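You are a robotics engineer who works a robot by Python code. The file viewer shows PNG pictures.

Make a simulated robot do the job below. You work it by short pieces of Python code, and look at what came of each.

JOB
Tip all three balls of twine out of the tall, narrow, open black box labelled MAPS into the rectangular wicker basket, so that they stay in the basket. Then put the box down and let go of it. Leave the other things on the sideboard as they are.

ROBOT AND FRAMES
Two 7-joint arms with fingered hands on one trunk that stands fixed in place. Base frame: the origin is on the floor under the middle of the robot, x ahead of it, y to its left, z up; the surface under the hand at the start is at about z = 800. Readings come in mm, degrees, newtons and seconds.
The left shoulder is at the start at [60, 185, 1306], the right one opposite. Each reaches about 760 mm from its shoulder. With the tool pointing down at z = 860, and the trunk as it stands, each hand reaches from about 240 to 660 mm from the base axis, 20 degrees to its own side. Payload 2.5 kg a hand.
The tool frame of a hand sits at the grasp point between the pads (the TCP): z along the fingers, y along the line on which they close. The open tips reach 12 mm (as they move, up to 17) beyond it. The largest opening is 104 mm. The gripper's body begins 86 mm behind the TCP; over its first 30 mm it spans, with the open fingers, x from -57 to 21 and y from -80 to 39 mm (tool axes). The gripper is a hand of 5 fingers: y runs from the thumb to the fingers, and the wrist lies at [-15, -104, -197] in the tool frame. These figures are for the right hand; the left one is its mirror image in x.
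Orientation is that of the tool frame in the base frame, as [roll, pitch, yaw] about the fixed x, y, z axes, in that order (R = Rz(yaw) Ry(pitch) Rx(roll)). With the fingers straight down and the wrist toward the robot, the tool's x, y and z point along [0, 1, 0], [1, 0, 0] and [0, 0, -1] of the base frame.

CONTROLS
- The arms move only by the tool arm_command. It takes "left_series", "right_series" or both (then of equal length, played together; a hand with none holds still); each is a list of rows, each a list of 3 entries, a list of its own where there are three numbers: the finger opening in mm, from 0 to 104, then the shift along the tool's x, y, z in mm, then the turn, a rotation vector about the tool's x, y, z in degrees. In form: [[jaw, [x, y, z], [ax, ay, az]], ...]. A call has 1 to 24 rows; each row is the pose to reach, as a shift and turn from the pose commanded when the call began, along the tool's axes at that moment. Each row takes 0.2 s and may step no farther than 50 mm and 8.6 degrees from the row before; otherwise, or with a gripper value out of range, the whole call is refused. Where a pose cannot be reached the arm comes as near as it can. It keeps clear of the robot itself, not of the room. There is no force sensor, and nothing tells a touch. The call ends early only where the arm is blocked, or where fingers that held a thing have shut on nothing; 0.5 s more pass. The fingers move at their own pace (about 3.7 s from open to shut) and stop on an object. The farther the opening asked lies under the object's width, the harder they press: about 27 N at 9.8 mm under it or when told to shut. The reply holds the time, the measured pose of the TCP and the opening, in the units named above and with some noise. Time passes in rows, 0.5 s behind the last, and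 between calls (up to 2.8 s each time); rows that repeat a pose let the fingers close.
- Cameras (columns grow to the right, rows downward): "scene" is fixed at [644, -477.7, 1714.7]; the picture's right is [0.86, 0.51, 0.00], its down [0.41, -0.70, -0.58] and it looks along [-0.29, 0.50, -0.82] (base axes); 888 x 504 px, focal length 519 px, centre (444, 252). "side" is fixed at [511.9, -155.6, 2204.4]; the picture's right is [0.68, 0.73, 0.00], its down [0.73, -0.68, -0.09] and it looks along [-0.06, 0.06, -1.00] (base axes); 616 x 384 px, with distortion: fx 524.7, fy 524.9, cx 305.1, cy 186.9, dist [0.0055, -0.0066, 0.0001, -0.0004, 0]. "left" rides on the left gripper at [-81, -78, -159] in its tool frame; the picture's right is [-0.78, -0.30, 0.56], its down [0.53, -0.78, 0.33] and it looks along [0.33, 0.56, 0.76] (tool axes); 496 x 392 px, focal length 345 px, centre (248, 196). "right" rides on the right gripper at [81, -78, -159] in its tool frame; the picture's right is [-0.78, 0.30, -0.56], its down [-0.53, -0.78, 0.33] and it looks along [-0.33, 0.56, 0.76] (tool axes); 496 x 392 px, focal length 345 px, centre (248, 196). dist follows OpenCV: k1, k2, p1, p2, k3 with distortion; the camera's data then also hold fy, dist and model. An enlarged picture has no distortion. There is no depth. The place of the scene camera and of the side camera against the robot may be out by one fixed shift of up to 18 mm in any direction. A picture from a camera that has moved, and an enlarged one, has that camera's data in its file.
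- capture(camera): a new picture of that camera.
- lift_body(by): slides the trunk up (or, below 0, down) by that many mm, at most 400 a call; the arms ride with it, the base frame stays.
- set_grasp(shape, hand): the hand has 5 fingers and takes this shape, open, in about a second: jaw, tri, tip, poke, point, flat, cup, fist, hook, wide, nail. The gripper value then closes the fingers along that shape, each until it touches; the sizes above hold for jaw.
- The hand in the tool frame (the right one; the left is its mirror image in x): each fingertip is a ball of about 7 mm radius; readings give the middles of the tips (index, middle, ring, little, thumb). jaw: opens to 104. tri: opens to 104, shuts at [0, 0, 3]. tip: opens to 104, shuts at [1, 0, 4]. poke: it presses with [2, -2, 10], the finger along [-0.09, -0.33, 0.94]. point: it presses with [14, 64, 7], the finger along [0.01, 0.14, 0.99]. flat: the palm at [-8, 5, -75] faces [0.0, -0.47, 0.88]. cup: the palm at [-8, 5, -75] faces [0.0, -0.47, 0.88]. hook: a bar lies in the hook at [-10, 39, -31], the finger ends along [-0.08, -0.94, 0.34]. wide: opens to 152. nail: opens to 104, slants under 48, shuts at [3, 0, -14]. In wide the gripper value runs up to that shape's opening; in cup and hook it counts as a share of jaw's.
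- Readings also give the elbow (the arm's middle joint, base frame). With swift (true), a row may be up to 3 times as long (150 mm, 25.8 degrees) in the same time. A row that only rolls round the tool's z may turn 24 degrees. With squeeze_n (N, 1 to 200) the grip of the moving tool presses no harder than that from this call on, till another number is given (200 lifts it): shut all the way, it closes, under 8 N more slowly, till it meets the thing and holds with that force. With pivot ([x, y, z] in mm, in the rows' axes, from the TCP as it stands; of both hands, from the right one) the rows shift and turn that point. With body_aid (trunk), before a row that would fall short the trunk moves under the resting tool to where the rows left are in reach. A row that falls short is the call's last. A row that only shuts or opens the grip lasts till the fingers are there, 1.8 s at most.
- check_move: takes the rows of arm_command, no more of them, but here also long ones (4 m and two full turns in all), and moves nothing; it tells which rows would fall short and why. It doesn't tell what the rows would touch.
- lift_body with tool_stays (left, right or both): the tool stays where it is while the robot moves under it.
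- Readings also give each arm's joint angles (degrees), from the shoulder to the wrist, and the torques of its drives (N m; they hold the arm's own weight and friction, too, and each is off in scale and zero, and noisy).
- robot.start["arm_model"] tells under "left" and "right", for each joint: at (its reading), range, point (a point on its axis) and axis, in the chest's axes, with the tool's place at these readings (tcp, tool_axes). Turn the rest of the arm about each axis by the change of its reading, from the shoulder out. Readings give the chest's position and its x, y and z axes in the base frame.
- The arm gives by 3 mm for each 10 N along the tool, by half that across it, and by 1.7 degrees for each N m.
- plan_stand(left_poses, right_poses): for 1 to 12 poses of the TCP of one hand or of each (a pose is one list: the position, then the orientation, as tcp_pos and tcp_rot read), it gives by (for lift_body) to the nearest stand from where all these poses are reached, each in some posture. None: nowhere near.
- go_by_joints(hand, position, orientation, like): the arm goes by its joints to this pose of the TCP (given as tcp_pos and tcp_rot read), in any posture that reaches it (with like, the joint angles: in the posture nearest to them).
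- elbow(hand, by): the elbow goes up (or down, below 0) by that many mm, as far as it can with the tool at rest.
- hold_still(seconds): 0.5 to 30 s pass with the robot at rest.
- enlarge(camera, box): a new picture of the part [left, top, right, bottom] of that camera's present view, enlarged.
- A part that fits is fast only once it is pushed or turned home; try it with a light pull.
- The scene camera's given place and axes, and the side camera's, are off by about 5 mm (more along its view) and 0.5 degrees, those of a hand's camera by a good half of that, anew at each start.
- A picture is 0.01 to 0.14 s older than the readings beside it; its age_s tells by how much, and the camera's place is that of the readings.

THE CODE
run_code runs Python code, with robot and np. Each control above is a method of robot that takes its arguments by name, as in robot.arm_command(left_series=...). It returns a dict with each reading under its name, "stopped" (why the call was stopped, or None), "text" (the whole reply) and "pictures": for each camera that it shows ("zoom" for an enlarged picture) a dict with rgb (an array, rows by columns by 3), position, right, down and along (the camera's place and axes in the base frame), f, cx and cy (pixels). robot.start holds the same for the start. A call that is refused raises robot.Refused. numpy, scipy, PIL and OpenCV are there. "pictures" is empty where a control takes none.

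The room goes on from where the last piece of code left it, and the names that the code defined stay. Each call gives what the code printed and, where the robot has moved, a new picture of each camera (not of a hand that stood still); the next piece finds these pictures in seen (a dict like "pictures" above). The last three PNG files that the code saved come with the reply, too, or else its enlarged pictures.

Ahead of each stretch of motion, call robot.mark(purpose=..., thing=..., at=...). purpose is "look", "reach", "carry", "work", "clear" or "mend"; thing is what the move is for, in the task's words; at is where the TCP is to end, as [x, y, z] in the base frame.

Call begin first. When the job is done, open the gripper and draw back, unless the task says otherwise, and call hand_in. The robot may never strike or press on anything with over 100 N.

Request:
begin()

```text
The code runs in /workdir/runs/start0.
clock: 0.0
left_tcp_pos: [529.3, 92.0, 1219.8]
left_tcp_rot: [179.9, 0.0, 90.0]
left_gripper_width: 103.5
left_shape: jaw
left_fingertips: [[-5.8, 58.0, 2.7], [11.5, 58.0, 3.9], [27.8, 60.2, 0.2], [42.7, 56.2, -19.2], [-0.2, -58.5, 2.1]]
left_joint angles: [85.0, 29.5, -59.6, 94.6, 54.6, -97.9, 52.7]
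left_joint torques: [10.56, 0.47, 5.16, 1.46, -0.43, 0.55, -0.14]
left_elbow: [303.1, 304.3, 1293.9]
right_tcp_pos: [374.4, -314.0, 1207.3]
right_tcp_rot: [180.0, 0.0, 90.0]
right_gripper_width: 103.7
right_shape: jaw
right_fingertips: [[6.5, 57.8, 2.5], [-10.8, 58.6, 4.0], [-27.9, 58.9, 0.1], [-42.6, 57.4, -18.8], [0.2, -59.6, 1.6]]
right_joint angles: [16.3, 75.1, 17.5, 126.7, -103.4, 95.3, -148.7]
right_joint torques: [6.66, 8.44, 3.54, -0.27, -0.49, -0.64, 0.0]
right_elbow: [96.6, -445.6, 1249.5]
trunk travel left (down, up): [-701.0, 239.0]
chest position: [-1.1, 0.2, 1307.2]
chest axes: [[1.0, 0.0, 0.0], [0.0, 1.0, 0.0], [0.0, 0.0, 1.0]]
at 0 s; pictures: scene, right, left, side
```

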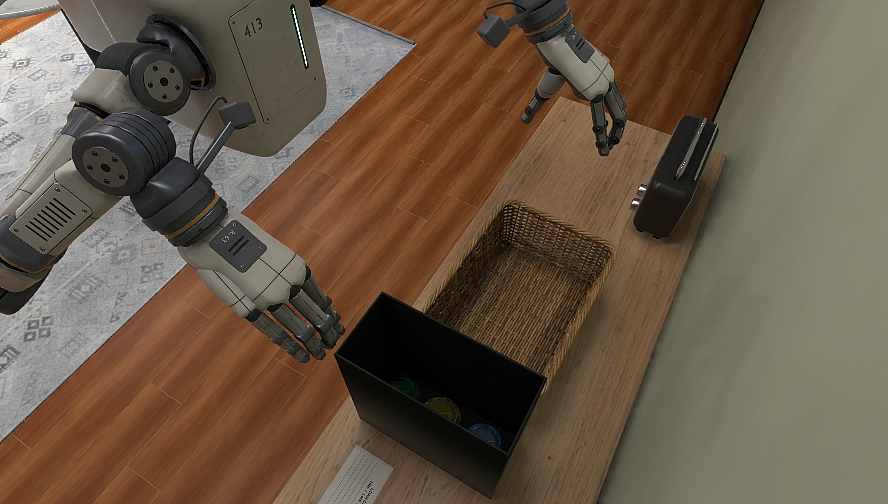

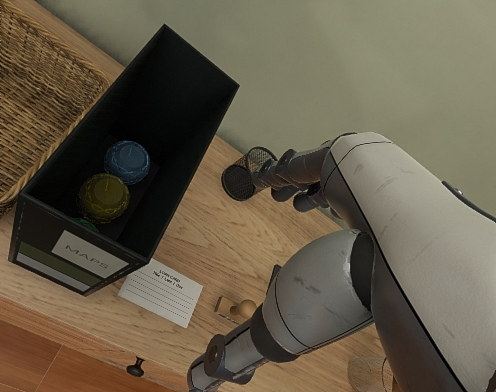

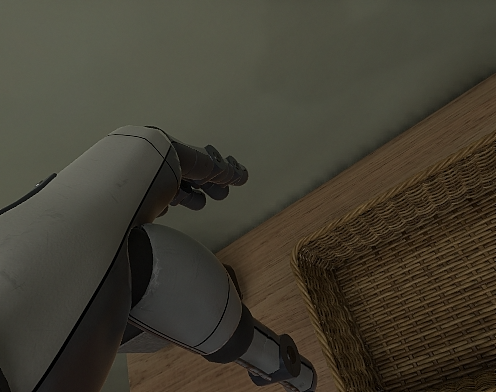

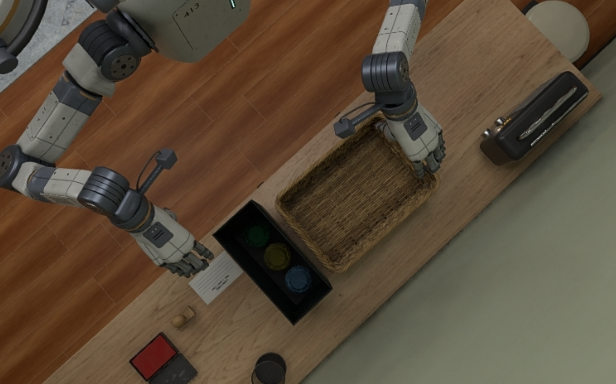

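```python
import json
from PIL import Image
print({k:(v if k not in('pictures','text') else None) for k,v in robot.start.items()})
for k,p in robot.start['pictures'].items():
    print(k,{a:b for a,b in p.items() if a!='rgb'})
def save(r,name,key='zoom'):
    Image.fromarray(r['pictures'][key]['rgb']).save(name); return r['pictures'][key]
z1=save(robot.enlarge(camera='scene',box=[310,270,570,504]),'z1.png')
z2=save(robot.enlarge(camera='side',box=[180,170,380,340]),'z2.png')
z3=save(robot.enlarge(camera='right',box=[0,10,300,330]),'z3.png')
for z in (z1,z2,z3): print(z['rgb'].shape,{a:b for a,b in z.items() if a!='rgb'})
```

```text
{'stopped': None, 'text': None, 'clock': 0.0, 'left_tcp_pos': [529.3, 92.0, 1219.8], 'left_tcp_rot': [179.9, 0.0, 90.0], 'left_gripper_width': 103.5, 'left_shape': 'jaw', 'left_fingertips': [[-5.8, 58.0, 2.7], [11.5, 58.0, 3.9], [27.8, 60.2, 0.2], [42.7, 56.2, -19.2], [-0.2, -58.5, 2.1]], 'left_joint angles': [85.0, 29.5, -59.6, 94.6, 54.6, -97.9, 52.7], 'left_joint torques': [10.56, 0.47, 5.16, 1.46, -0.43, 0.55, -0.14], 'left_elbow': [303.1, 304.3, 1293.9], 'right_tcp_pos': [374.4, -314.0, 1207.3], 'right_tcp_rot': [180.0, 0.0, 90.0], 'right_gripper_width': 103.7, 'right_shape': 'jaw', 'right_fingertips': [[6.5, 57.8, 2.5], [-10.8, 58.6, 4.0], [-27.9, 58.9, 0.1], [-42.6, 57.4, -18.8], [0.2, -59.6, 1.6]], 'right_joint angles': [16.3, 75.1, 17.5, 126.7, -103.4, 95.3, -148.7], 'right_joint torques': [6.66, 8.44, 3.54, -0.27, -0.49, -0.64, 0.0], 'right_elbow': [96.6, -445.6, 1249.5], 'trunk travel left (down, up)': [-701.0, 239.0], 'chest position': [-1.1, 0.2, 1307.2], 'chest axes': [[1.0, 0.0, 0.0], [0.0, 1.0, 0.0], [0.0, 0.0, 1.0]], 'pictures': None, 'arm_model': {'left': {'at': [84.96, 29.51, -59.62, 94.64, 54.62, -97.91, 52.73], 'range':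 [[-66.0, 170.0], [-23.0, 147.0], [-147.0, 147.0], [2.0, 144.0], [-164.0, 164.0], [-115.0, 115.0], [-172.0, 172.0]], 'point': [[60.0, 126.2, 0.0], [60.0, 185.0, 0.0], [130.2, 224.9, -6.2], [303.4, 303.0, -11.3], [354.4, 246.0, 27.1], [424.5, 106.7, 110.4], [457.6, 106.7, 66.5]], 'axis': [[0.0, -1.0, 0.0], [0.0879, 0.0, 0.9961], [-0.8669, -0.4926, 0.0765], [0.1724, -0.4401, -0.8812], [-0.3962, 0.7881, -0.4711], [-0.6355, -0.6057, -0.4788], [-0.6018, 0.0001, 0.7986]], 'slides': [False, False, False, False, False, False, False], 'tcp': [528.9, 91.7, -86.8], 'tool_axes': [[0.0, 1.0, -0.0002], [1.0, 0.0, 0.0], [0.0, -0.0002, -1.0]]}, 'right': {'at': [16.34, 75.13, 17.48, 126.75, -103.42, 95.26, -148.75], 'range': [[-66.0, 170.0], [-23.0, 147.0], [-147.0, 147.0], [2.0, 144.0], [-164.0, 164.0], [-115.0, 115.0], [-172.0, 172.0]], 'point': [[60.0, -126.2, 0.0], [60.0, -185.0, 0.0], [65.8, -263.3, -19.9], [96.2, -447.5, -55.5], [159.3, -421.0, -4.2], [269.7, -329.6, 99.3], [302.8, -329.6, 55.4]], 'axis': [[0.0, -1.0, 0.0], [-0.9596, 0.0, -0.2814], [0.0722, -0.9665, -0.2462], [-0.5477, -0.2447, 0.8001], [0.6247, 0.5165, 0.5857], [-0.4143, 0.8549, -0.3121], [0.6018, 0.0001, -0.7986]], 'slides': [False, False, False, False, False, False, False], 'tcp': [374.1, -314.6, -97.9], 'tool_axes': [[0.0, 1.0, 0.0002], [1.0, 0.0, 0.0], [0.0, 0.0002, -1.0]]}}}
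scene {'position': array([ 644. , -477.7, 1714.7]), 'right': array([0.8628, 0.5055, 0.    ]), 'down': array([ 0.4129, -0.7049, -0.5767]), 'along': array([-0.2915,  0.4976, -0.8169]), 'f': 519.4, 'cx': 444.0, 'cy': 252.0, 'age_s': 0.053}
right {'position': array([ 295.9, -231.9, 1365.4]), 'right': array([ 0.297 , -0.7756,  0.557 ]), 'down': array([-0.7774, -0.5352, -0.3305]), 'along': array([ 0.5544, -0.3349, -0.762 ]), 'f': 344.8, 'cx': 248.0, 'cy': 196.0, 'age_s': 0.023}
left {'position': array([ 451. ,   10.8, 1380.2]), 'right': array([-0.2969, -0.776 , -0.5564]), 'down': array([-0.7769,  0.5351, -0.3316]), 'along': array([ 0.5551,  0.3339, -0.7619]), 'f': 344.8, 'cx': 248.0, 'cy': 196.0, 'age_s': 0.045}
side {'position': array([ 511.9, -155.6, 2204.4]), 'right': array([0.6806, 0.7326, 0.    ]), 'down': array([ 0.7298, -0.678 , -0.0874]), 'along': array([-0.064 ,  0.0595, -0.9962]), 'f': 524.7, 'cx': 305.1, 'cy': 186.9, 'fy': 524.9, 'dist': array([ 0.0055, -0.0066,  0.0001, -0.0004,  0.    ]), 'model': 'radial', 'age_s': 0.04}
(504, 888, 3) {'position': array([ 644. , -477.7, 1714.7]), 'right': array([0.8628, 0.5055, 0.    ]), 'down': array([ 0.4129, -0.7049, -0.5767]), 'along': array([-0.2915,  0.4976, -0.8169]), 'f': 1118.8, 'cx': 452.6, 'cy': -38.8, 'age_s': 0.053}
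(385, 616, 3) {'position': array([ 511.9, -155.6, 2204.4]), 'right': array([0.6806, 0.7326, 0.    ]), 'down': array([ 0.7298, -0.678 , -0.0874]), 'along': array([-0.064 ,  0.0595, -0.9962]), 'f': 1189.6, 'cx': 364.8, 'cy': 38.2, 'age_s': 0.04}
(392, 496, 3) {'position': array([ 295.9, -231.9, 1365.4]), 'right': array([ 0.297 , -0.7756,  0.557 ]), 'down': array([-0.7774, -0.5352, -0.3305]), 'along': array([ 0.5544, -0.3349, -0.762 ]), 'f': 422.3, 'cx': 303.8, 'cy': 227.8, 'age_s': 0.023}
at 0 s; pictures: z1.png, z2.png, z3.png
```

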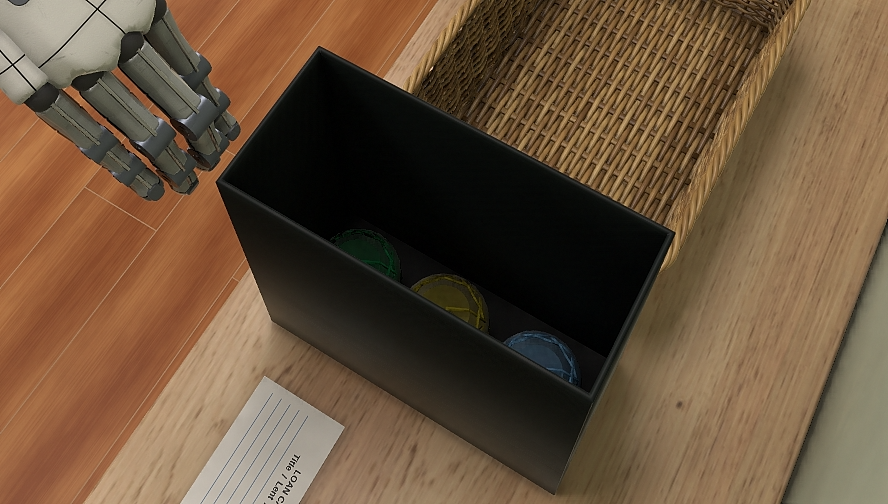

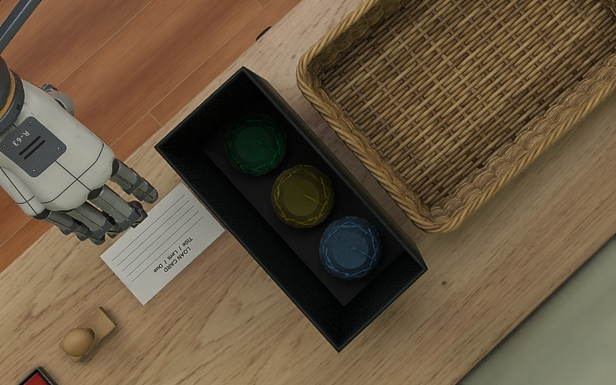

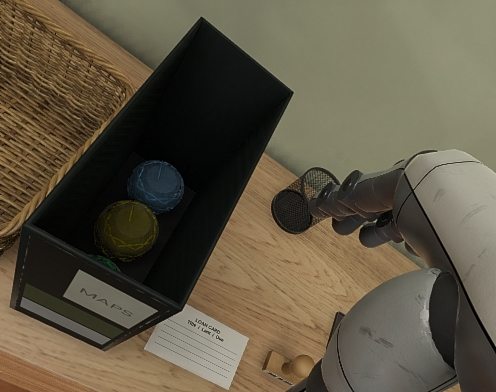

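```python
def ray(c,u,v):
    d=np.array(c['along'])+np.array(c['right'])*(u-c['cx'])/c['f']+np.array(c['down'])*(v-c['cy'])/c.get('fy',c['f'])
    return np.array(c['position'],float),d/np.linalg.norm(d)
def tri(*obs):
    A=np.zeros((3,3));b=np.zeros(3);rs=[]
    for c,u,v in obs:
        o,d=ray(c,u,v);M=np.eye(3)-np.outer(d,d);A+=M;b+=M@o;rs.append((o,M))
    p=np.linalg.solve(A,b)
    return p.round(1),[round(float(np.linalg.norm(M@(p-o))),1) for o,M in rs]
def onz(c,u,v,z):
    o,d=ray(c,u,v);return (o+d*(z-o[2])/d[2]).round(1)
def proj(c,p):
    q=np.array(p,float)-c['position'];z=q@c['along']
    return np.array([c['cx']+c['f']*(q@c['right'])/z,c['cy']+c['f']*(q@c['down'])/z])
pts={'A':[(z1,319,46),(z2,244,67),(z3,23,224)],'B':[(z1,217,181),(z2,154,146),(z3,181,310)],'C':[(z1,596,400),(z2,338,351),(z3,293,92)],'D':[(z1,675,232),(z2,428,269),(z3,202,16)],'Bb':[(z1,272,320),(z3,104,350)]}
for k,o in pts.items():
    print(k,tri(*o), tri(*o[:2]))
for z in(790,800,810):print(z,onz(z1,272,320,z),onz(z1,555,494,z),onz(z3,104,350,z),onz(z3,10,307,z))
z4=save(robot.enlarge(camera='scene',box=[400,170,660,410]),'z4.png')
z5=save(robot.enlarge(camera='side',box=[260,100,460,290]),'z5.png')
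z6=save(robot.enlarge(camera='side',box=[90,230,340,384]),'z6.png')
```

```text
A (array([ 382.2, -191.7, 1088.7]), [7.0, 1.3, 5.8]) (array([ 378.9, -192.7, 1079.4]), [3.4, 3.4])
B (array([ 381.3, -300.5, 1084.3]), [6.7, 2.6, 9.2]) (array([ 377.8, -304.3, 1079.6]), [1.7, 1.7])
C (array([ 634.9, -300.4, 1079.2]), [3.9, 4.7, 7.5]) (array([ 634. , -304.6, 1085.1]), [1.6, 1.6])
D (array([ 634.4, -190.4, 1081. ]), [5.2, 4.1, 5.4]) (array([ 634.3, -193.3, 1081. ]), [3.8, 3.8])
Bb (array([ 382.7, -299.8,  819.6]), [9.7, 9.7]) (array([ 382.7, -299.8,  819.6]), [9.7, 9.7])
790 [ 368.6 -302.4  790. ] [ 630.5 -301.3  790. ] [ 392.9 -294.9  790. ] [ 391.8 -182.4  790. ]
800 [ 371.6 -304.3  800. ] [ 630.7 -303.3  800. ] [ 391.2 -293.8  800. ] [ 390.2 -183.2  800. ]
810 [ 374.6 -306.2  810. ] [ 630.8 -305.2  810. ] [ 389.5 -292.7  810. ] [ 388.5 -184.1  810. ]
at 0 s; pictures: z4.png, z5.png, z6.png
```

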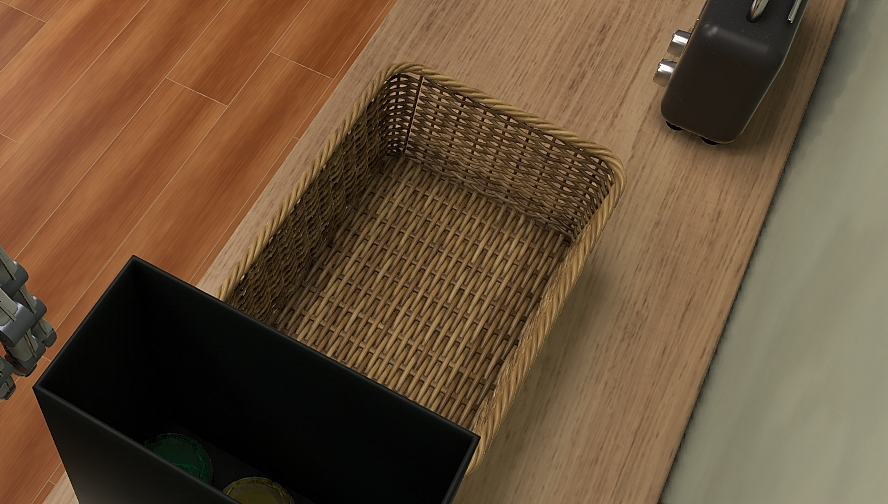

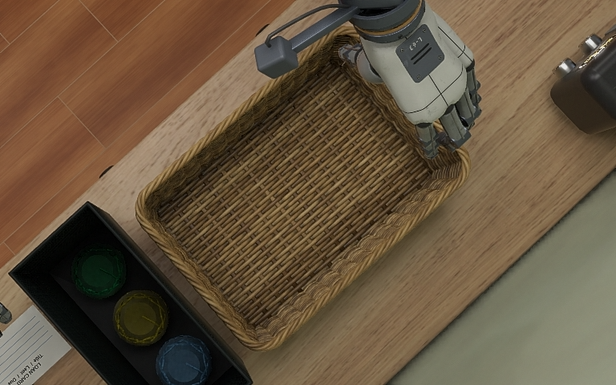

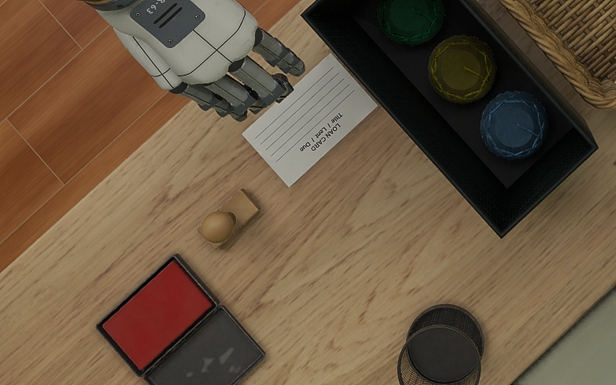

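```python
from scipy.spatial.transform import Rotation as Rot
import cv2
S=robot.start
def Rm(rpy): return Rot.from_euler('xyz',rpy,degrees=True).as_matrix()
def tips(r,h): return np.array(r[h+'_tcp_pos'])+np.array(r[h+'_fingertips'])@Rm(r[h+'_tcp_rot']).T
def draw(c,P,gain=1.0,col=(255,0,0)):
    im=np.clip(255*(c['rgb']/255.)**(1/gain),0,255).astype(np.uint8).copy()
    for p in P:
        u,v=proj(c,p); cv2.circle(im,(int(round(u)),int(round(v))),3,col,-1)
    return im
def zoom(cam,box): return robot.enlarge(camera=cam,box=box)['pictures']['zoom']
a1=zoom('scene',[240,280,380,380]);a2=zoom('scene',[500,70,660,170]);a3=zoom('side',[140,220,240,290]);a4=zoom('side',[365,110,465,185])
Image.fromarray(draw(a1,tips(S,'right'),1.4)).save('a1.png')
Image.fromarray(draw(a2,tips(S,'left'),1.4)).save('a2.png')
Image.fromarray(np.hstack([draw(a3,tips(S,'right'),1.4),draw(a4,tips(S,'left'),1.4)])).save('a3.png')
```

```text
at 0 s; pictures: a1.png, a2.png, a3.png
```

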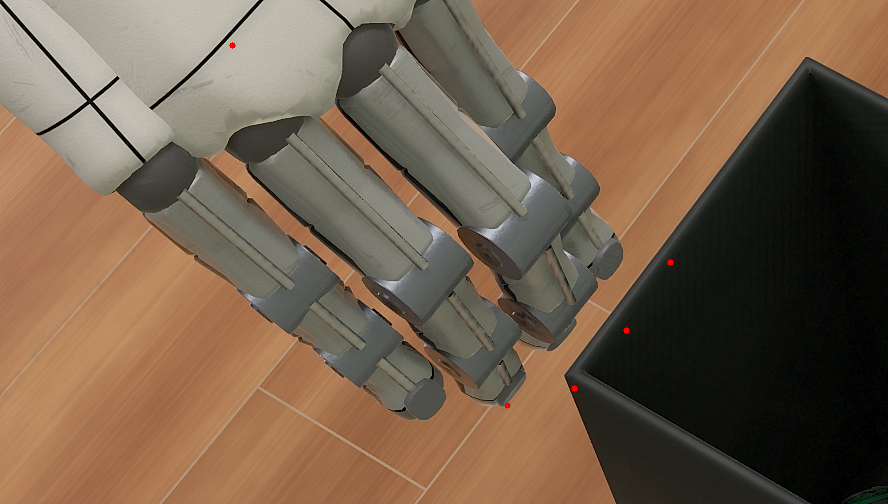

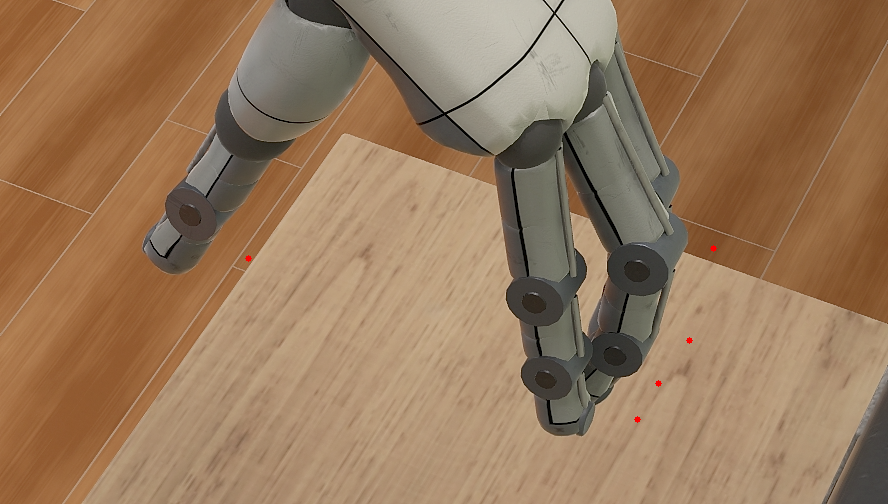

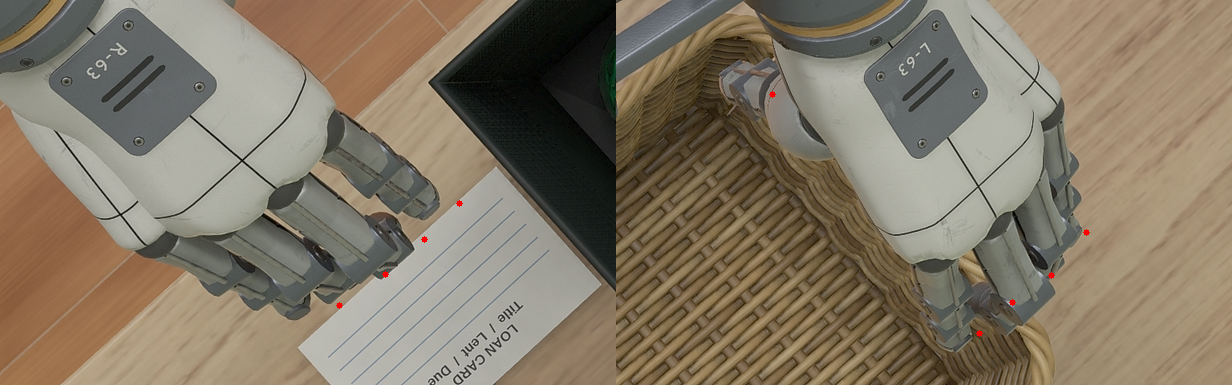

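```python
from scipy.optimize import least_squares
tr=tips(S,'right');tl=tips(S,'left')
known=[('scene',a1,tr[0],592,258),('scene',a1,tr[1],547,326),('scene',a1,tr[2],493,381),('scene',a1,tr[3],416,394),
('scene',a2,tl[4],172,251),('scene',a2,tl[0],563,413),
('side',a3,tr[0],422,202),('side',a3,tr[3],295,305),('side',a4,tl[0],953-616,334),('side',a4,tl[4],738-616,88)]
LC=S['pictures']['left'];RC=S['pictures']['right']
def adj(c,x):
    c=dict(c);R=Rot.from_rotvec(np.radians(x[3:6])).as_matrix()
    c['position']=np.array(c['position'])+x[:3]
    for k in('right','down','along'):c[k]=R@np.array(c[k])
    return c
def boxpts(b):
    cx,cy,yaw,L,W,z0,z1_=b;R=Rot.from_euler('z',yaw,degrees=True).as_matrix();o={}
    for k,(i,j) in dict(A=(-1,1),B=(-1,-1),C=(1,-1),D=(1,1)).items():
        p=R@np.array([i*L/2,j*W/2,0])+[cx,cy,0];o[k]=p+[0,0,z1_];o[k+'b']=p+[0,0,z0]
    return o
bobs=[('scene',z1,'A',319,46),('scene',z1,'B',217,181),('scene',z1,'C',596,400),('scene',z1,'D',675,232),('scene',z1,'Bb',272,320),('scene',z1,'Cb',555,494),
('side',z2,'A',244,67),('side',z2,'B',154,146),('side',z2,'C',338,351),('side',z2,'D',428,269),
('right',z3,'A',23,224),('right',z3,'B',181,310),('right',z3,'C',293,92),('right',z3,'D',202,16),('right',z3,'Bb',104,350),('right',z3,'Ab',10,307)]
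def corr(x): 
    sh=np.r_[x[:3],0,0,0];return {'scene':x[3:9]+sh,'side':x[9:15]+sh,'right':x[15:21]}
def res(x):
    C=corr(x);B=boxpts(x[21:]);r=[]
    for n,c,p,u,v in known:
        c2=adj(c,C[n]);r+=list((proj(c2,p)-[u,v])/c['f']*np.linalg.norm(p-c['position'])/2.0)
    for n,c,k,u,v in bobs:
        c2=adj(c,C[n]);r+=list((proj(c2,B[k])-[u,v])/1.2)
    r+=list(x[:3]/12)+list(x[3:6]/4)+list(x[6:9]/.35)+list(x[9:12]/4)+list(x[12:15]/.35)+list(x[15:18]/2)+list(x[18:21]/.2)
    return np.array(r)
x0=np.r_[np.zeros(21),520,-240,0,255,110,800,1080]
f=least_squares(res,x0);print(f.x.round(1),f.cost)
CC=corr(f.x);BOX=f.x[21:];print(boxpts(BOX))
sc=lambda c:adj(c,CC['scene']);sd=lambda c:adj(c,CC['side'])
# basket
print('far+y rim corner',tri((sc(z4),617,160),(sd(z5),463,163),(LC,299,248)))
print('floor corner', onz(sc(z4),573,240,806),onz(sc(z4),403,153,806),onz(LC,335,270,806),onz(sd(z5),160,217,806),onz(sd(z5),252,325,806))
for z in (900,910,920,930):
    print(z,onz(sc(z4),617,160,z),onz(sc(z4),400,68,z),onz(sd(z5),463,163,z),onz(sd(z5),141,205,z),onz(sd(z5),262,345,z),onz(LC,299,248,z))
print('balls',[onz(sd(z2),u,v,840) for u,v in((255,145),(302,197),(350,249))])
print('table edge',onz(sd(z5),0,275,800),onz(sd(z5),290,12,800),'back',onz(sd(z5),385,384,800),onz(sd(z5),615,168,800))
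print('card',[onz(sd(z6),u,v,800) for u,v in((242,133),(289,186),(331,53))],'stamp',onz(sd(z6),217,227,860),'cup',onz(sd(z6),440,365,900))
print('radio',onz(sd(z5),552,92,900),onz(sd(z5),590,134,900))
```

```text
[ 9.6000e+00  4.8000e+00 -3.7000e+00  1.8000e+00 -8.0000e-01  1.2000e+00
  3.0000e-01 -2.0000e-01 -5.0000e-01 -8.0000e-01  1.3000e+00 -1.6000e+00
  2.0000e-01 -0.0000e+00  2.0000e-01 -8.0000e-01  1.0000e+00  9.0000e-01
 -1.0000e-01 -0.0000e+00 -1.0000e-01  5.1850e+02 -2.3890e+02 -1.0000e-01
  2.5750e+02  1.1180e+02  8.0110e+02  1.0715e+03] 8.946463267565996
{'A': array([ 389.90227695, -182.6837572 , 1071.52814815]), 'Ab': array([ 389.90227695, -182.6837572 ,  801.14446413]), 'B': array([ 389.67006179, -294.49415509, 1071.52814815]), 'Bb': array([ 389.67006179, -294.49415509,  801.14446413]), 'C': array([ 647.18738703, -295.02898393, 1071.52814815]), 'Cb': array([ 647.18738703, -295.02898393,  801.14446413]), 'D': array([ 647.41960218, -183.21858604, 1071.52814815]), 'Db': array([ 647.41960218, -183.21858604,  801.14446413])}
far+y rim corner (array([645.6, 166. , 941.9]), [3.3, 6.3, 7.9])
floor corner [642.  167.6 806. ] [452.3 179.5 806. ] [635.9 160.  806. ] [ 438.6 -134.6  806. ] [ 623.1 -141.6  806. ]
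900 [647.7 203.8 900. ] [426.  203.8 900. ] [647.5 182.8 900. ] [ 417.6 -142.8  900. ] [ 641.9 -149.6  900. ] [662.6 171.8 900. ]
910 [647.8 195.4 910. ] [428.8 195.5 910. ] [646.6 180.3 910. ] [ 418.4 -142.8  910. ] [ 641.  -149.6  910. ] [658.2 168.5 910. ]
920 [647.9 187.1 920. ] [431.6 187.1 920. ] [645.6 177.7 920. ] [ 419.2 -142.9  920. ] [ 640.1 -149.6  920. ] [653.8 165.1 920. ]
930 [648.  178.7 930. ] [434.4 178.8 930. ] [644.6 175.1 930. ] [ 420.  -142.9  930. ] [ 639.1 -149.6  930. ] [649.4 161.7 930. ]
balls [array([ 438.6, -239.4,  840. ]), array([ 518.2, -239.7,  840. ]), array([ 598. , -239.2,  840. ])]
table edge [ 352.3 -339.8  800. ] [353.8 179.1 800. ] back [796.2 -66.4 800. ] [798.4 351.7 800. ]
card [array([ 409.1, -460.1,  800. ]), array([ 484.7, -460.3,  800. ]), array([ 410.4, -333.6,  800. ])] stamp [ 467.3 -527.9  860. ] cup [ 715.6 -444.4  900. ]
radio [658.6 325.  900. ] [727.8 322.8 900. ]
at 0 s; pictures: none, as the robot has not moved
```

```python
def rect(x0,x1,y0,y1,z,n=12):
    t=np.linspace(0,1,n)
    return [np.array([x0+(x1-x0)*a,y,z]) for a in t for y in(y0,y1)]+[np.array([x,y0+(y1-y0)*a,z]) for a in t for x in(x0,x1)]
rim=rect(418,648,-155,180,930)
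Image.fromarray(draw(sc(z4),rim,1.2)).save('b1.png')
Image.fromarray(draw(sd(z5),rim,1.2)).save('b2.png')
Image.fromarray(np.hstack([draw(LC,rim,1.5),draw(RC,rim,1.3)])).save('b3.png')
AM=S['arm_model']
def fk(h,q,chest=(0,0,1306)):
    m=AM[h];R=np.eye(3);t=np.zeros(3);P=[]
    for i in range(7):
        a=np.array(m['axis'][i]);p=np.array(m['point'][i]);Ri=Rot.from_rotvec(a/np.linalg.norm(a)*np.radians(q[i]-m['at'][i])).as_matrix()
        P.append(R@p+t+chest)
        t=t+R@(p-Ri@p);R=R@Ri
    return R@np.array(m['tcp'])+t+chest,R@np.array(m['tool_axes']).T,P
def ik(h,p,R,q0,chest=(0,0,1306),w=0.02):
    lo,hi=np.array(AM[h]['range']).T
    def r(q):
        a,b,_=fk(h,q,chest);return np.r_[a-p,np.degrees(Rot.from_matrix(b@R.T).as_rotvec())*4,w*(q-q0),0.003*(q-(lo+hi)/2)]
    s=least_squares(r,np.clip(q0,lo+.1,hi-.1),bounds=(lo,hi));return s.x,np.linalg.norm(s.fun[:6])
print(fk('right',S['right_joint angles']))
Rx=lambda a:Rot.from_euler('x',a,degrees=True).as_matrix()
Ry=lambda a:Rot.from_euler('y',a,degrees=True).as_matrix()
Rz=lambda a:Rot.from_euler('z',a,degrees=True).as_matrix()
RH=np.array([[0,0,1],[0,-1,0],[1,0,0.]]).T
for pitch in (0,20):
  for cz in (1306,1450):
    print('pitch',pitch,'chest',cz)
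    Rg=Ry(pitch)@RH;q=np.array(S['right_joint angles'])
    R0=Rm(S['right_tcp_rot']);p0=np.array(S['right_tcp_pos']);rv=Rot.from_matrix(Rg@R0.T).as_rotvec()
    path=[(p0+(np.array([360,-239,980])-p0)*s,Rot.from_rotvec(rv*s).as_matrix()@R0) for s in np.linspace(0,1,6)[1:]]
    path+=[(np.array([435,-239,960]),Rg)]+[(np.array([450,-239+a*.3,1080]),Rx(-a)@Rg) for a in range(0,141,20)]
    for p,R in path:
        q,e=ik('right',p,R,q,(0,0,cz));P=fk('right',q,(0,0,cz))[2];print(p.round(),q.round(),round(e,1),P[3].round(),P[5].round())
```

```text
(array([ 374.01358829, -314.68736145, 1207.84818823]), array([[ 0.00134862,  0.99999818, -0.00135067],
       [ 0.99999774, -0.00134637,  0.00166011],
       [ 0.00165829, -0.00135291, -0.99999773]]), [array([  60. , -126.2, 1306. ]), array([  60., -185., 1306.]), array([  65.79761417, -263.28913613, 1286.05660925]), array([  96.19601028, -447.46846357, 1250.34844691]), array([ 159.34233435, -421.06025831, 1301.63878178]), array([ 269.85995518, -329.83471659, 1405.16716448]), array([ 302.90059238, -329.81517002, 1361.22247298])])
pitch 0 chest 1306
[ 372. -299. 1162.] [  -7.   46.   38.  142. -124.   91. -143.] 0.0 [  55. -389. 1128.] [ 218. -326. 1322.]
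[ 369. -284. 1116.] [ -23.   20.   39.  144. -137.   65. -145.] 16.2 [ -25. -288. 1071.] [ 185. -320. 1222.]
[ 366. -269. 1071.] [ -34.  -11.   27.  142. -148.   33. -150.] 0.0 [ -76. -144. 1076.] [ 151. -259. 1132.]
[ 363. -254. 1025.] [ -40.  -18.   14.  126. -146.   -3. -147.] 0.0 [ -91. -106. 1095.] [ 146. -200. 1042.]
[ 360. -239.  980.] [ -34.  -21.    7.  103. -145.  -33. -134.] 0.0 [ -64.  -90. 1085.] [ 163. -135.  965.]
[ 435 -239  960] [ -17.  -20.   11.   89. -143.  -33. -139.] 0.0 [   5.  -95. 1056.] [ 238. -135.  945.]
[ 450. -239. 1080.] [ -19.  -23.    6.  113. -117.  -23. -172.] 14.9 [  -3.  -81. 1064.] [ 251. -137. 1046.]
[ 450. -233. 1080.] [ -19.  -17.    3.  109. -132.  -30. -172.] 0.0 [  -5. -107. 1055.] [ 253. -140. 1030.]
[ 450. -227. 1080.] [ -18.   -7.    0.  103. -143.  -39. -172.] 0.0 [  -4. -152. 1045.] [ 253. -157. 1001.]
[ 450. -221. 1080.] [ -17.   -2.    1.   98. -158.  -44. -172.] 0.0 [-1.000e+00 -1.770e+02  1.042e+03] [ 253. -182.  982.]
[ 450. -215. 1080.] [ -17.   10.    0.   95. -164.  -49. -172.] 22.2 [   4. -232. 1045.] [ 254. -232.  972.]
[ 450. -209. 1080.] [ -16.   27.   -3.   94. -164.  -50. -172.] 60.7 [  13. -307. 1069.] [ 261. -296.  988.]
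[ 450. -203. 1080.] [ -16.   45.   -5.   98. -164.  -44. -172.] 97.5 [  26. -375. 1116.] [ 274. -348. 1040.]
[ 450. -197. 1080.] [ -17.   65.   -4.  108. -164.  -30. -172.] 127.4 [  46. -430. 1191.] [ 289. -366. 1124.]
pitch 0 chest 1450
[ 372. -299. 1162.] [ -29.   32.   26.  133. -142.   60. -155.] 0.0 [ -31. -337. 1245.] [ 218. -326. 1322.]
[ 369. -284. 1116.] [ -36.   11.   23.  126. -147.   31. -156.] 0.0 [ -78. -246. 1225.] [ 176. -302. 1229.]
[ 366. -269. 1071.] [ -37.    3.   13.  110. -144.   -3. -152.] 0.0 [ -87. -206. 1224.] [ 151. -259. 1132.]
[ 363. -254. 1025.] [ -30.   -1.    4.   85. -144.  -34. -137.] 0.0 [ -56. -182. 1205.] [ 146. -200. 1042.]
[ 360. -239.  980.] [ -12.   -7.    1.   49. -141.  -64. -117.] 0.0 [  22. -153. 1184.] [ 163. -135.  965.]
[ 435 -239  960] [  15.   -5.    1.    9. -141.  -74. -109.] 4.5 [ 149. -160. 1196.] [ 236. -135.  951.]
[ 450. -239. 1080.] [ -12.  -15.    8.   79. -138.  -39. -139.] 0.0 [  25. -119. 1190.] [ 253. -135. 1065.]
[ 450. -233. 1080.] [  -8.   -9.    4.   67. -147.  -55. -143.] 0.0 [  42. -143. 1183.] [ 253. -140. 1030.]
[ 450. -227. 1080.] [  -4.   -4.    2.   55. -154.  -68. -150.] 0.0 [  63. -164. 1180.] [ 253. -157. 1001.]
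[ 450. -221. 1080.] [   1.    0.   -1.   44. -161.  -79. -160.] 0.0 [  83. -185. 1180.] [ 253. -182.  982.]
[ 450. -215. 1080.] [   4.    6.   -8.   37. -164.  -86. -172.] 2.4 [  99. -210. 1183.] [ 253. -213.  973.]
[ 450. -209. 1080.] [  22.    9.  -21.    2. -164. -106. -172.] 40.2 [ 177. -222. 1209.] [ 263. -269.  967.]
[ 450. -203. 1080.] [  25.   17.  -35.    2. -164. -104. -172.] 92.5 [ 184. -251. 1219.] [ 280. -332.  990.]
[ 450. -197. 1080.] [  31.   23.  -51.    2. -164. -101. -172.] 142.5 [ 200. -276. 1237.] [ 315. -386. 1030.]
pitch 20 chest 1306
[ 372. -299. 1162.] [  -4.   52.   34.  141. -125.   94. -138.] 0.0 [  66. -405. 1148.] [ 228. -315. 1332.]
[ 369. -284. 1116.] [ -19.   35.   33.  144. -143.   76. -130.] 23.1 [   4. -348. 1097.] [ 210. -310. 1253.]
[ 366. -269. 1071.] [ -24.  -12.   27.  144. -164.   51. -147.] 20.0 [ -34. -136. 1057.] [ 176. -254. 1156.]
[ 363. -254. 1025.] [ -36.  -23.   21.  136. -164.   23. -138.] 23.5 [ -74.  -86. 1092.] [ 151. -218. 1090.]
[ 360. -239.  980.] [ -38.  -23.    6.  115. -118.  -22. -172.] 24.8 [ -79.  -81. 1098.] [ 157. -139. 1004.]
[ 435 -239  960] [ -19.  -23.   12.   99. -121.  -22. -172.] 30.5 [  -5.  -83. 1064.] [ 234. -140.  976.]
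[ 450. -239. 1080.] [ -21.  -23.   10.  113. -122.  -17. -172.] 81.1 [ -13.  -83. 1066.] [ 236. -154. 1032.]
[ 450. -233. 1080.] [ -20.  -23.   10.  111. -141.  -20. -172.] 58.6 [  -7.  -83. 1064.] [ 242. -153. 1030.]
[ 450. -227. 1080.] [ -18.  -23.   11.  108. -159.  -27. -172.] 39.8 [  -0.  -83. 1063.] [ 248. -150. 1020.]
[ 450. -221. 1080.] [ -18.  -15.    9.  102. -164.  -37. -172.] 50.8 [  -3. -118. 1051.] [ 247. -167.  995.]
[ 450. -215. 1080.] [ -17.    1.    6.   95. -164.  -47. -172.] 84.6 [-1.000e+00 -1.940e+02  1.042e+03] [ 248. -220.  970.]
[ 450. -209. 1080.] [ -16.   18.    3.   91. -164.  -52. -172.] 122.1 [   8. -268. 1054.] [ 255. -284.  972.]
[ 450. -203. 1080.] [ -16.   36.    0.   94. -164.  -49. -172.] 160.4 [  17. -343. 1090.] [ 267. -345. 1014.]
[ 450. -197. 1080.] [ -21.   58.    3.  106. -164.  -33. -172.] 194.0 [  28. -414. 1165.] [ 281. -376. 1112.]
pitch 20 chest 1450
[ 372. -299. 1162.] [ -26.   37.   23.  134. -147.   65. -148.] 0.0 [ -18. -353. 1253.] [ 228. -315. 1332.]
[ 369. -284. 1116.] [ -32.   13.   19.  131. -163.   45. -143.] 0.0 [ -64. -254. 1219.] [ 193. -286. 1254.]
[ 366. -269. 1071.] [ -32.  -11.   21.  120. -164.   21. -149.] 0.0 [ -66. -140. 1215.] [ 170. -243. 1175.]
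[ 363. -254. 1025.] [ -29.  -21.   21.  102. -160.   -4. -145.] 0.0 [ -48.  -93. 1220.] [ 162. -191. 1100.]
[ 360. -239.  980.] [ -22.  -23.   19.   79. -149.  -30. -139.] 0.0 [ -16.  -86. 1210.] [ 170. -135. 1033.]
[ 435 -239  960] [  -5.  -19.   22.   61. -147.  -33. -143.] 0.0 [  57. -104. 1192.] [ 245. -135. 1013.]
[ 450. -239. 1080.] [ -14.  -23.   14.   92. -122.  -23. -172.] 22.0 [  16.  -84. 1203.] [ 252. -138. 1106.]
[ 450. -233. 1080.] [ -12.  -23.   13.   85. -139.  -35. -172.] 4.7 [  26.  -84. 1201.] [ 258. -119. 1089.]
[ 450. -227. 1080.] [  -9.  -20.   13.   73. -155.  -51. -172.] 0.0 [  41.  -95. 1195.] [ 260. -113. 1054.]
[ 450. -221. 1080.] [  -2.  -12.   12.   54. -164.  -70. -172.] 17.9 [  69. -131. 1185.] [ 258. -133. 1005.]
[ 450. -215. 1080.] [  21.   -2.    5.    2. -164. -105. -172.] 43.1 [ 177. -178. 1206.] [ 263. -168.  960.]
[ 450. -209. 1080.] [  21.    5.   -7.    2. -164. -107. -172.] 91.1 [ 174. -207. 1205.] [ 255. -232.  959.]
[ 450. -203. 1080.] [  22.   13.  -19.    2. -164. -108. -172.] 143.8 [ 177. -238. 1212.] [ 262. -298.  973.]
[ 450. -197. 1080.] [  26.   20.  -34.    2. -164. -106. -172.] 195.7 [ 189. -268. 1227.] [ 287. -364. 1005.]
at 0 s; pictures: b1.png, b2.png, b3.png
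```

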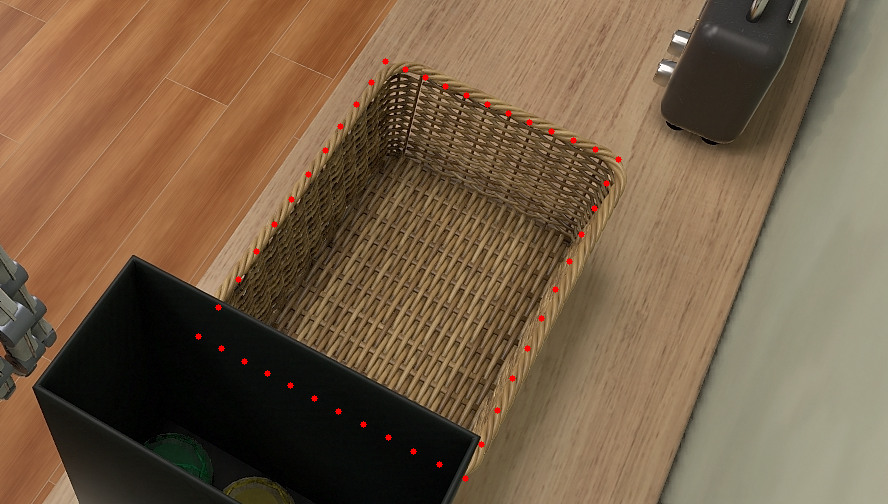

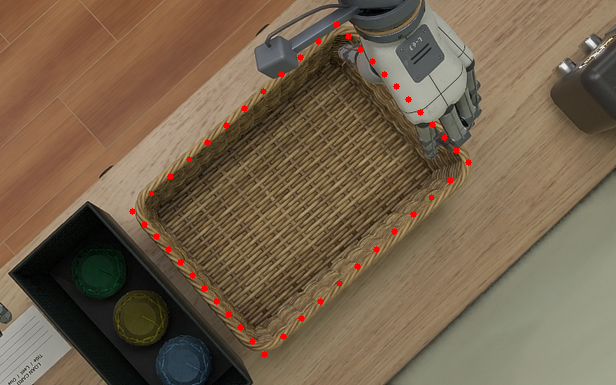

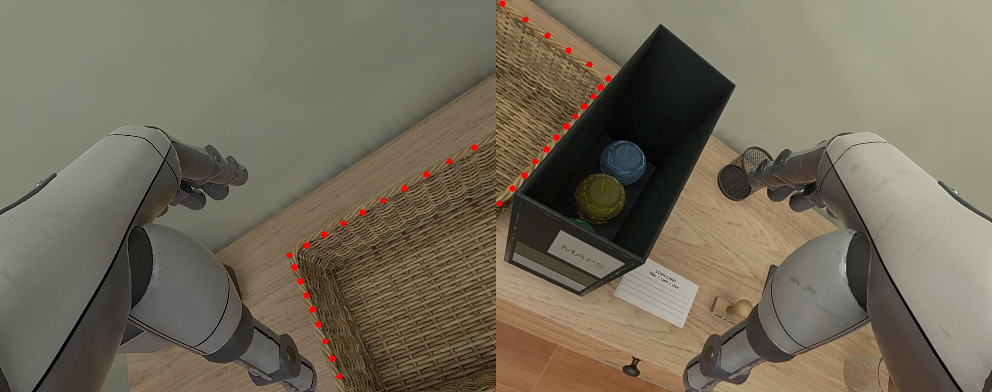

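```python
RL=Rm(S['left_tcp_rot']);pL=np.array(S['left_tcp_pos'])
def ontool(c,u,v,p,R,x=0):
    o,d=ray(c,u,v);o=R.T@(o-p);d=R.T@d;return (o+d*(x-o[0])/d[0]).round(0)
for n,u,v,x in [('thumb tip',172,251,0),('thumb ip',200,205,0),('thumb mcp',255,120,0),('ip in',224,226,0),('mcp in',292,145,0),('thenar',325,120,0),('thenar2',368,60,0),('idx dip',546,379,-13),('idx pip',534,302,-13),('idx mcp',528,150,-6),('idx mcp in',497,165,-6),('palm',420,128,-10),('palm2',385,75,-10)]:
    print(n,ontool(sc(a2),u,v,pL,RL,x))
def rpy(R): return Rot.from_matrix(R).as_euler('xyz',degrees=True)
import warnings;warnings.filterwarnings('ignore')
for cz in(1306,1230):
  for q0 in ([-10,10,0,90,40,60,40],[-10,30,-10,90,20,80,20]):
    q=np.array(q0,float);print('chest',cz)
    path=[(np.array([360,-239,970]),RH),(np.array([435,-239,960]),RH)]+[(np.array([455,-239+a*.5,min(1000+a*.8,1120)]),Rx(-a)@RH) for a in range(0,141,20)]
    for p,R in path:
        q,e=ik('right',p,R,q,(0,0,cz));P=fk('right',q,(0,0,cz))[2];print(p.round(),q.round(),round(e,1),P[3].round(),P[5].round())
print(rpy(RH))
```

```text
thumb tip [  0. -60.   3.]
thumb ip [  0. -55. -16.]
thumb mcp [  0. -44. -48.]
ip in [  0. -47. -12.]
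mcp in [  0. -32. -45.]
thenar [  0. -25. -56.]
thenar2 [  0. -18. -77.]
idx dip [-13.  52. -11.]
idx pip [-13.  43. -34.]
idx mcp [ -6.  29. -72.]
idx mcp in [ -6.  22. -64.]
palm [-10.   2. -70.]
palm2 [-10. -10. -82.]
chest 1306
[ 360 -239  970] [-33.  -8.  -4. 101.  56.  44.  33.] 0.0 [ -70. -148. 1072.] [ 163. -135.  955.]
[ 435 -239  960] [-18.  -9.  -1.  89.  58.  41.  29.] 0.0 [  -2. -141. 1046.] [ 238. -135.  945.]
[ 455. -239. 1000.] [-16. -14.   3.  97.  62.  34.  18.] 0.0 [   6. -119. 1049.] [ 258. -135.  985.]
[ 455. -229. 1016.] [-15.  -8.  -2.  92.  49.  44.  17.] 0.0 [   9. -146. 1043.] [ 258. -136.  966.]
[ 455. -219. 1032.] [-14.  -3.  -4.  89.  38.  51.  11.] 0.0 [  13. -169. 1040.] [ 258. -149.  953.]
[ 455. -209. 1048.] [-14.   2.  -5.  89.  29.  53.   4.] 0.0 [  14. -193. 1039.] [ 258. -170.  950.]
[ 455. -199. 1064.] [-15.   8.  -6.  91.  20.  52.  -4.] 0.0 [  12. -219. 1042.] [ 258. -196.  959.]
[ 455. -189. 1080.] [-16.  14.  -5.  96.  11.  47. -12.] 0.0 [   7. -248. 1048.] [ 258. -222.  980.]
[ 455. -179. 1096.] [-17.  21.  -5. 104.   3.  39. -18.] 0.0 [   4. -280. 1059.] [ 258. -244. 1013.]
[ 455. -169. 1112.] [-18.  30.  -5. 113.  -4.  27. -23.] 0.0 [   5. -318. 1077.] [ 258. -259. 1056.]
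chest 1306
[ 360 -239  970] [-32.   3. -14. 101.  70.  55.  26.] 0.0 [ -65. -197. 1066.] [ 163. -135.  955.]
[ 435 -239  960] [-17.   1. -11.  89.  73.  51.  23.] 0.0 [ 1.000e+00 -1.840e+02  1.042e+03] [ 238. -135.  945.]
[ 455. -239. 1000.] [-16.  -2.  -8.  97.  78.  46.  11.] 0.0 [   6. -172. 1041.] [ 258. -135.  985.]
[ 455. -229. 1016.] [-14.   2. -12.  92.  64.  53.   9.] 0.0 [  13. -190. 1039.] [ 258. -136.  966.]
[ 455. -219. 1032.] [-13.   6. -14.  89.  53.  57.   3.] 0.0 [  19. -209. 1039.] [ 258. -149.  953.]
[ 455. -209. 1048.] [-12.  11. -15.  89.  43.  59.  -5.] 0.0 [  21. -230. 1042.] [ 258. -170.  950.]
[ 455. -199. 1064.] [-13.  16. -15.  91.  34.  56. -14.] 0.0 [  20. -255. 1048.] [ 258. -196.  959.]
[ 455. -189. 1080.] [-14.  22. -14.  96.  26.  50. -23.] 0.0 [  16. -282. 1057.] [ 258. -222.  980.]
[ 455. -179. 1096.] [-16.  29. -12. 104.  19.  40. -30.] 0.0 [  13. -311. 1071.] [ 258. -244. 1013.]
[ 455. -169. 1112.] [-17.  36. -10. 113.  12.  28. -36.] 0.0 [  13. -341. 1090.] [ 258. -259. 1056.]
chest 1230
[ 360 -239  970] [-39. -15.  -2. 121.  62.  33.  17.] 0.0 [ -90. -115. 1016.] [ 163. -135.  955.]
[ 435 -239  960] [-22. -19.   3. 109.  66.  28.  10.] 0.0 [ -18. -100.  985.] [ 238. -135.  945.]
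[ 455. -239. 1000.] [-18. -23.   5. 115.  78.  24.  -9.] 0.0 [  3. -81. 987.] [ 258. -135.  985.]
[ 455. -229. 1016.] [-18. -11.  -2. 111.  62.  34.  -4.] 0.0 [  -3. -132.  972.] [ 258. -136.  966.]
[ 455. -219. 1032.] [-17.  -3.  -5. 109.  50.  39.  -6.] 0.0 [  -2. -169.  967.] [ 258. -149.  953.]
[ 455. -209. 1048.] [-17.   4.  -7. 108.  41.  41. -11.] 0.0 [  -0. -203.  967.] [ 258. -170.  950.]
[ 455. -199. 1064.] [-17.  12.  -6. 110.  32.  38. -16.] 0.0 [   1. -238.  971.] [ 258. -196.  959.]
[ 455. -189. 1080.] [-18.  19.  -5. 114.  25.  33. -22.] 0.0 [   2. -273.  981.] [ 258. -222.  980.]
[ 455. -179. 1096.] [-18.  28.  -4. 120.  18.  24. -27.] 0.0 [   6. -312.  997.] [ 258. -244. 1013.]
[ 455. -169. 1112.] [-17.  39.  -3. 127.  12.  13. -30.] 0.0 [  17. -354. 1023.] [ 258. -259. 1056.]
chest 1230
[ 360 -239  970] [-35.  11. -19. 121.  85.  59.   6.] 0.0 [ -76. -230. 1000.] [ 163. -135.  955.]
[ 435 -239  960] [-19.   7. -16. 109.  91.  55.   1.] 0.0 [ -10. -213.  970.] [ 238. -135.  945.]
[ 455. -239. 1000.] [-15.   6. -15. 115.  98.  54. -11.] 0.0 [   8. -206.  965.] [ 258. -135.  985.]
[ 455. -229. 1016.] [-14.  10. -18. 111.  83.  56. -13.] 0.0 [  13. -226.  967.] [ 258. -136.  966.]
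[ 455. -219. 1032.] [-13.  15. -20. 109.  72.  56. -18.] 0.0 [  17. -248.  970.] [ 258. -149.  953.]
[ 455. -209. 1048.] [-13.  21. -20. 108.  63.  54. -25.] 0.0 [  20. -274.  977.] [ 258. -170.  950.]
[ 455. -199. 1064.] [-14.  27. -19. 110.  55.  49. -33.] 0.0 [  21. -301.  989.] [ 258. -196.  959.]
[ 455. -189. 1080.] [-15.  33. -16. 114.  49.  42. -42.] 0.0 [  21. -329. 1004.] [ 258. -222.  980.]
[ 455. -179. 1096.] [-16.  40. -12. 120.  44.  30. -49.] 0.0 [  22. -354. 1022.] [ 258. -244. 1013.]
[ 455. -169. 1112.] [-16.  45.  -7. 127.  40.  16. -55.] 0.0 [  25. -376. 1041.] [ 258. -259. 1056.]
[180. -90.   0.]
at 0 s; pictures: none, as the robot has not moved
```

```python
np.set_printoptions(suppress=True,linewidth=160)
RD=np.array([[0,1,0],[1,0,0],[0,0,-1.]]).T
cmd={'right':[np.array([374.2,-314.3,1207.6]),RD.copy()],'left':[np.array([529.1,91.9,1219.8]),RD.copy()]}
def rows(h,path):
    p0,R0=cmd[h]
    return [[float(j),(R0.T@(np.array(p)-p0)).round(2).tolist(),np.degrees(Rot.from_matrix(R0.T@R).as_rotvec()).round(3).tolist()] for p,R,j in path]
def go(right=None,left=None,**k):
    a={}
    if right:a['right_series']=rows('right',right)
    if left:a['left_series']=rows('left',left)
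    r=robot.arm_command(**a,**k)
    if right:cmd['right']=[np.array(right[-1][0],float),right[-1][1]]
    if left:cmd['left']=[np.array(left[-1][0],float),left[-1][1]]
    print(r['text']);print('stopped',r['stopped']);return r
ss=lambda t:(lambda u:u*u*(3-2*u))(np.clip(t,0,1))
# box frame: origin = middle of near top edge (outer), x toward the far end, z up
BL,BW,BH=257.5,112,270.5
corn=np.array([[x,y,z] for x in(0,BL) for y in(-BW/2,BW/2) for z in(0,-BH)])
g_p=np.array([2,17,-55.]);g_R=Ry(-8)@RD
O0=np.array([389.8,-238.6,1071.5])
def tcp_of(O,Rb): return O+Rb@g_p,Rb@g_R
def from_lip(lip,yaw,tilt):
    Rb=Rz(yaw)@Ry(tilt);return np.array(lip)-Rb@[BL,0,0],Rb
keys=[(O0+[0,0,95],np.eye(3)),(O0,np.eye(3)),(O0+[0,0,170],np.eye(3)),(np.array([420,-170,1320.]),Rz(-25)@Ry(15)),(np.array([470,-80,1340.]),Rz(-55)@Ry(35)),(np.array([510,10,1310.]),Rz(-80)@Ry(58)),from_lip([530,100,1020],-90,78),from_lip([530,110,965],-90,92),from_lip([530,110,955],-90,110),from_lip([530,110,950],-90,130),from_lip([530,110,950],-90,145)]
q=np.array(S['right_joint angles'])
for O,Rb in keys:
    p,R=tcp_of(O,Rb);q,e=ik('right',p,R,q);P=fk('right',q)[2];C=O+corn@Rb.T
    print(p.round(),q.round(),round(e,1),'elb',P[3].round(),'wr',P[5].round(),'box',C.min(0).round(),C.max(0).round())
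pathR=[(*tcp_of(O,Rb),45) for O,Rb in keys]
pathL=[(np.array([330,350,1220.]),RD,104)]*len(pathR)
print(robot.check_move(right_series=rows('right',pathR),left_series=rows('left',pathL))['text'])
```

```text
[ 392. -222. 1112.] [  14.   59.   -8.  143. -139.   89. -134.] 0.0 elb [ 113. -415. 1173.] wr [ 261. -237. 1292.] box [ 390. -295.  896.] [ 647. -183. 1166.]
[ 392. -222. 1016.] [  -4.   57.  -14.  136. -158.   70. -132.] 0.0 elb [  70. -409. 1154.] wr [ 261. -237. 1197.] box [ 390. -295.  801.] [ 647. -183. 1072.]
[ 392. -222. 1186.] [  38.   60.  -11.  141. -123.  101. -132.] 0.0 elb [ 160. -417. 1209.] wr [ 261. -237. 1367.] box [ 390. -295.  971.] [ 647. -183. 1242.]
[ 416. -149. 1266.] [ 105.   43.  -70.  112. -100.  115.  -93.] 0.0 elb [ 262. -354. 1367.] wr [ 338. -129. 1475.] box [ 333. -326.  992.] [ 669.  -90. 1320.]
[ 467.  -46. 1294.] [114.  16. -82.  66. -84. 115. -73.] 0.0 elb [ 302. -238. 1415.] wr [ 452.  -51. 1517.] box [ 335. -285.  971.] [ 637.   79. 1340.]
[ 519.   58. 1279.] [107.  -1. -77.  35. -78. 105. -58.] 0.0 elb [ 316. -161. 1391.] wr [ 519.  -27. 1486.] box [ 415. -134.  948.] [ 589.  246. 1310.]
[ 547.  207. 1258.] [102. -23. -73.   9. -73.  84. -56.] 8.8 elb [ 295.  -64. 1364.] wr [ 521.   53. 1420.] box [474. 100. 964.] [ 586.  418. 1272.]
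[ 547.  156. 1222.] [ 95. -17. -66.   2. -67.  84. -74.] 23.1 elb [ 311.  -89. 1335.] wr [ 563.  -22. 1352.] box [474. 101. 965.] [ 586.  380. 1232.]
[ 547.   74. 1214.] [ 86.  -4. -57.   2. -59.  90. -91.] 39.8 elb [ 328. -148. 1297.] wr [ 587. -138. 1272.] box [474.  22. 955.] [ 586.  364. 1289.]
[ 547.  -12. 1181.] [  73.    6.  -46.    2.  -49.   98. -107.] 25.4 elb [ 322. -200. 1239.] wr [ 566. -237. 1155.] box [474. -56. 950.] [ 586.  317. 1321.]
[ 547.  -68. 1142.] [  60.   13.  -39.    9.  -41.  101. -112.] 3.8 elb [ 298. -232. 1186.] wr [ 527. -278. 1071.] box [ 474. -101.  950.] [ 586.  265. 1319.]
right hand would fall short: row 7, 11 (row 7: the arm is stretched; short by 47.0 mm and 7.0 degrees; the last pose is in reach with the trunk moved by -150.0 mm; with body_aid the robot looks for a place from which the rows are in reach)
left fingertips at the last pose, as now bent (base frame): [[388.0, 344.0, 1217.0], [389.0, 361.0, 1216.0], [390.0, 378.0, 1220.0], [387.0, 393.0, 1239.0], [271.0, 350.0, 1218.0]]
right fingertips at the last pose, as now bent (base frame): [[553.0, -24.0, 1105.0], [536.0, -22.0, 1105.0], [519.0, -25.0, 1102.0], [504.0, -39.0, 1090.0], [547.0, -110.0, 1184.0]]
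at 0 s; pictures: scene, side
```

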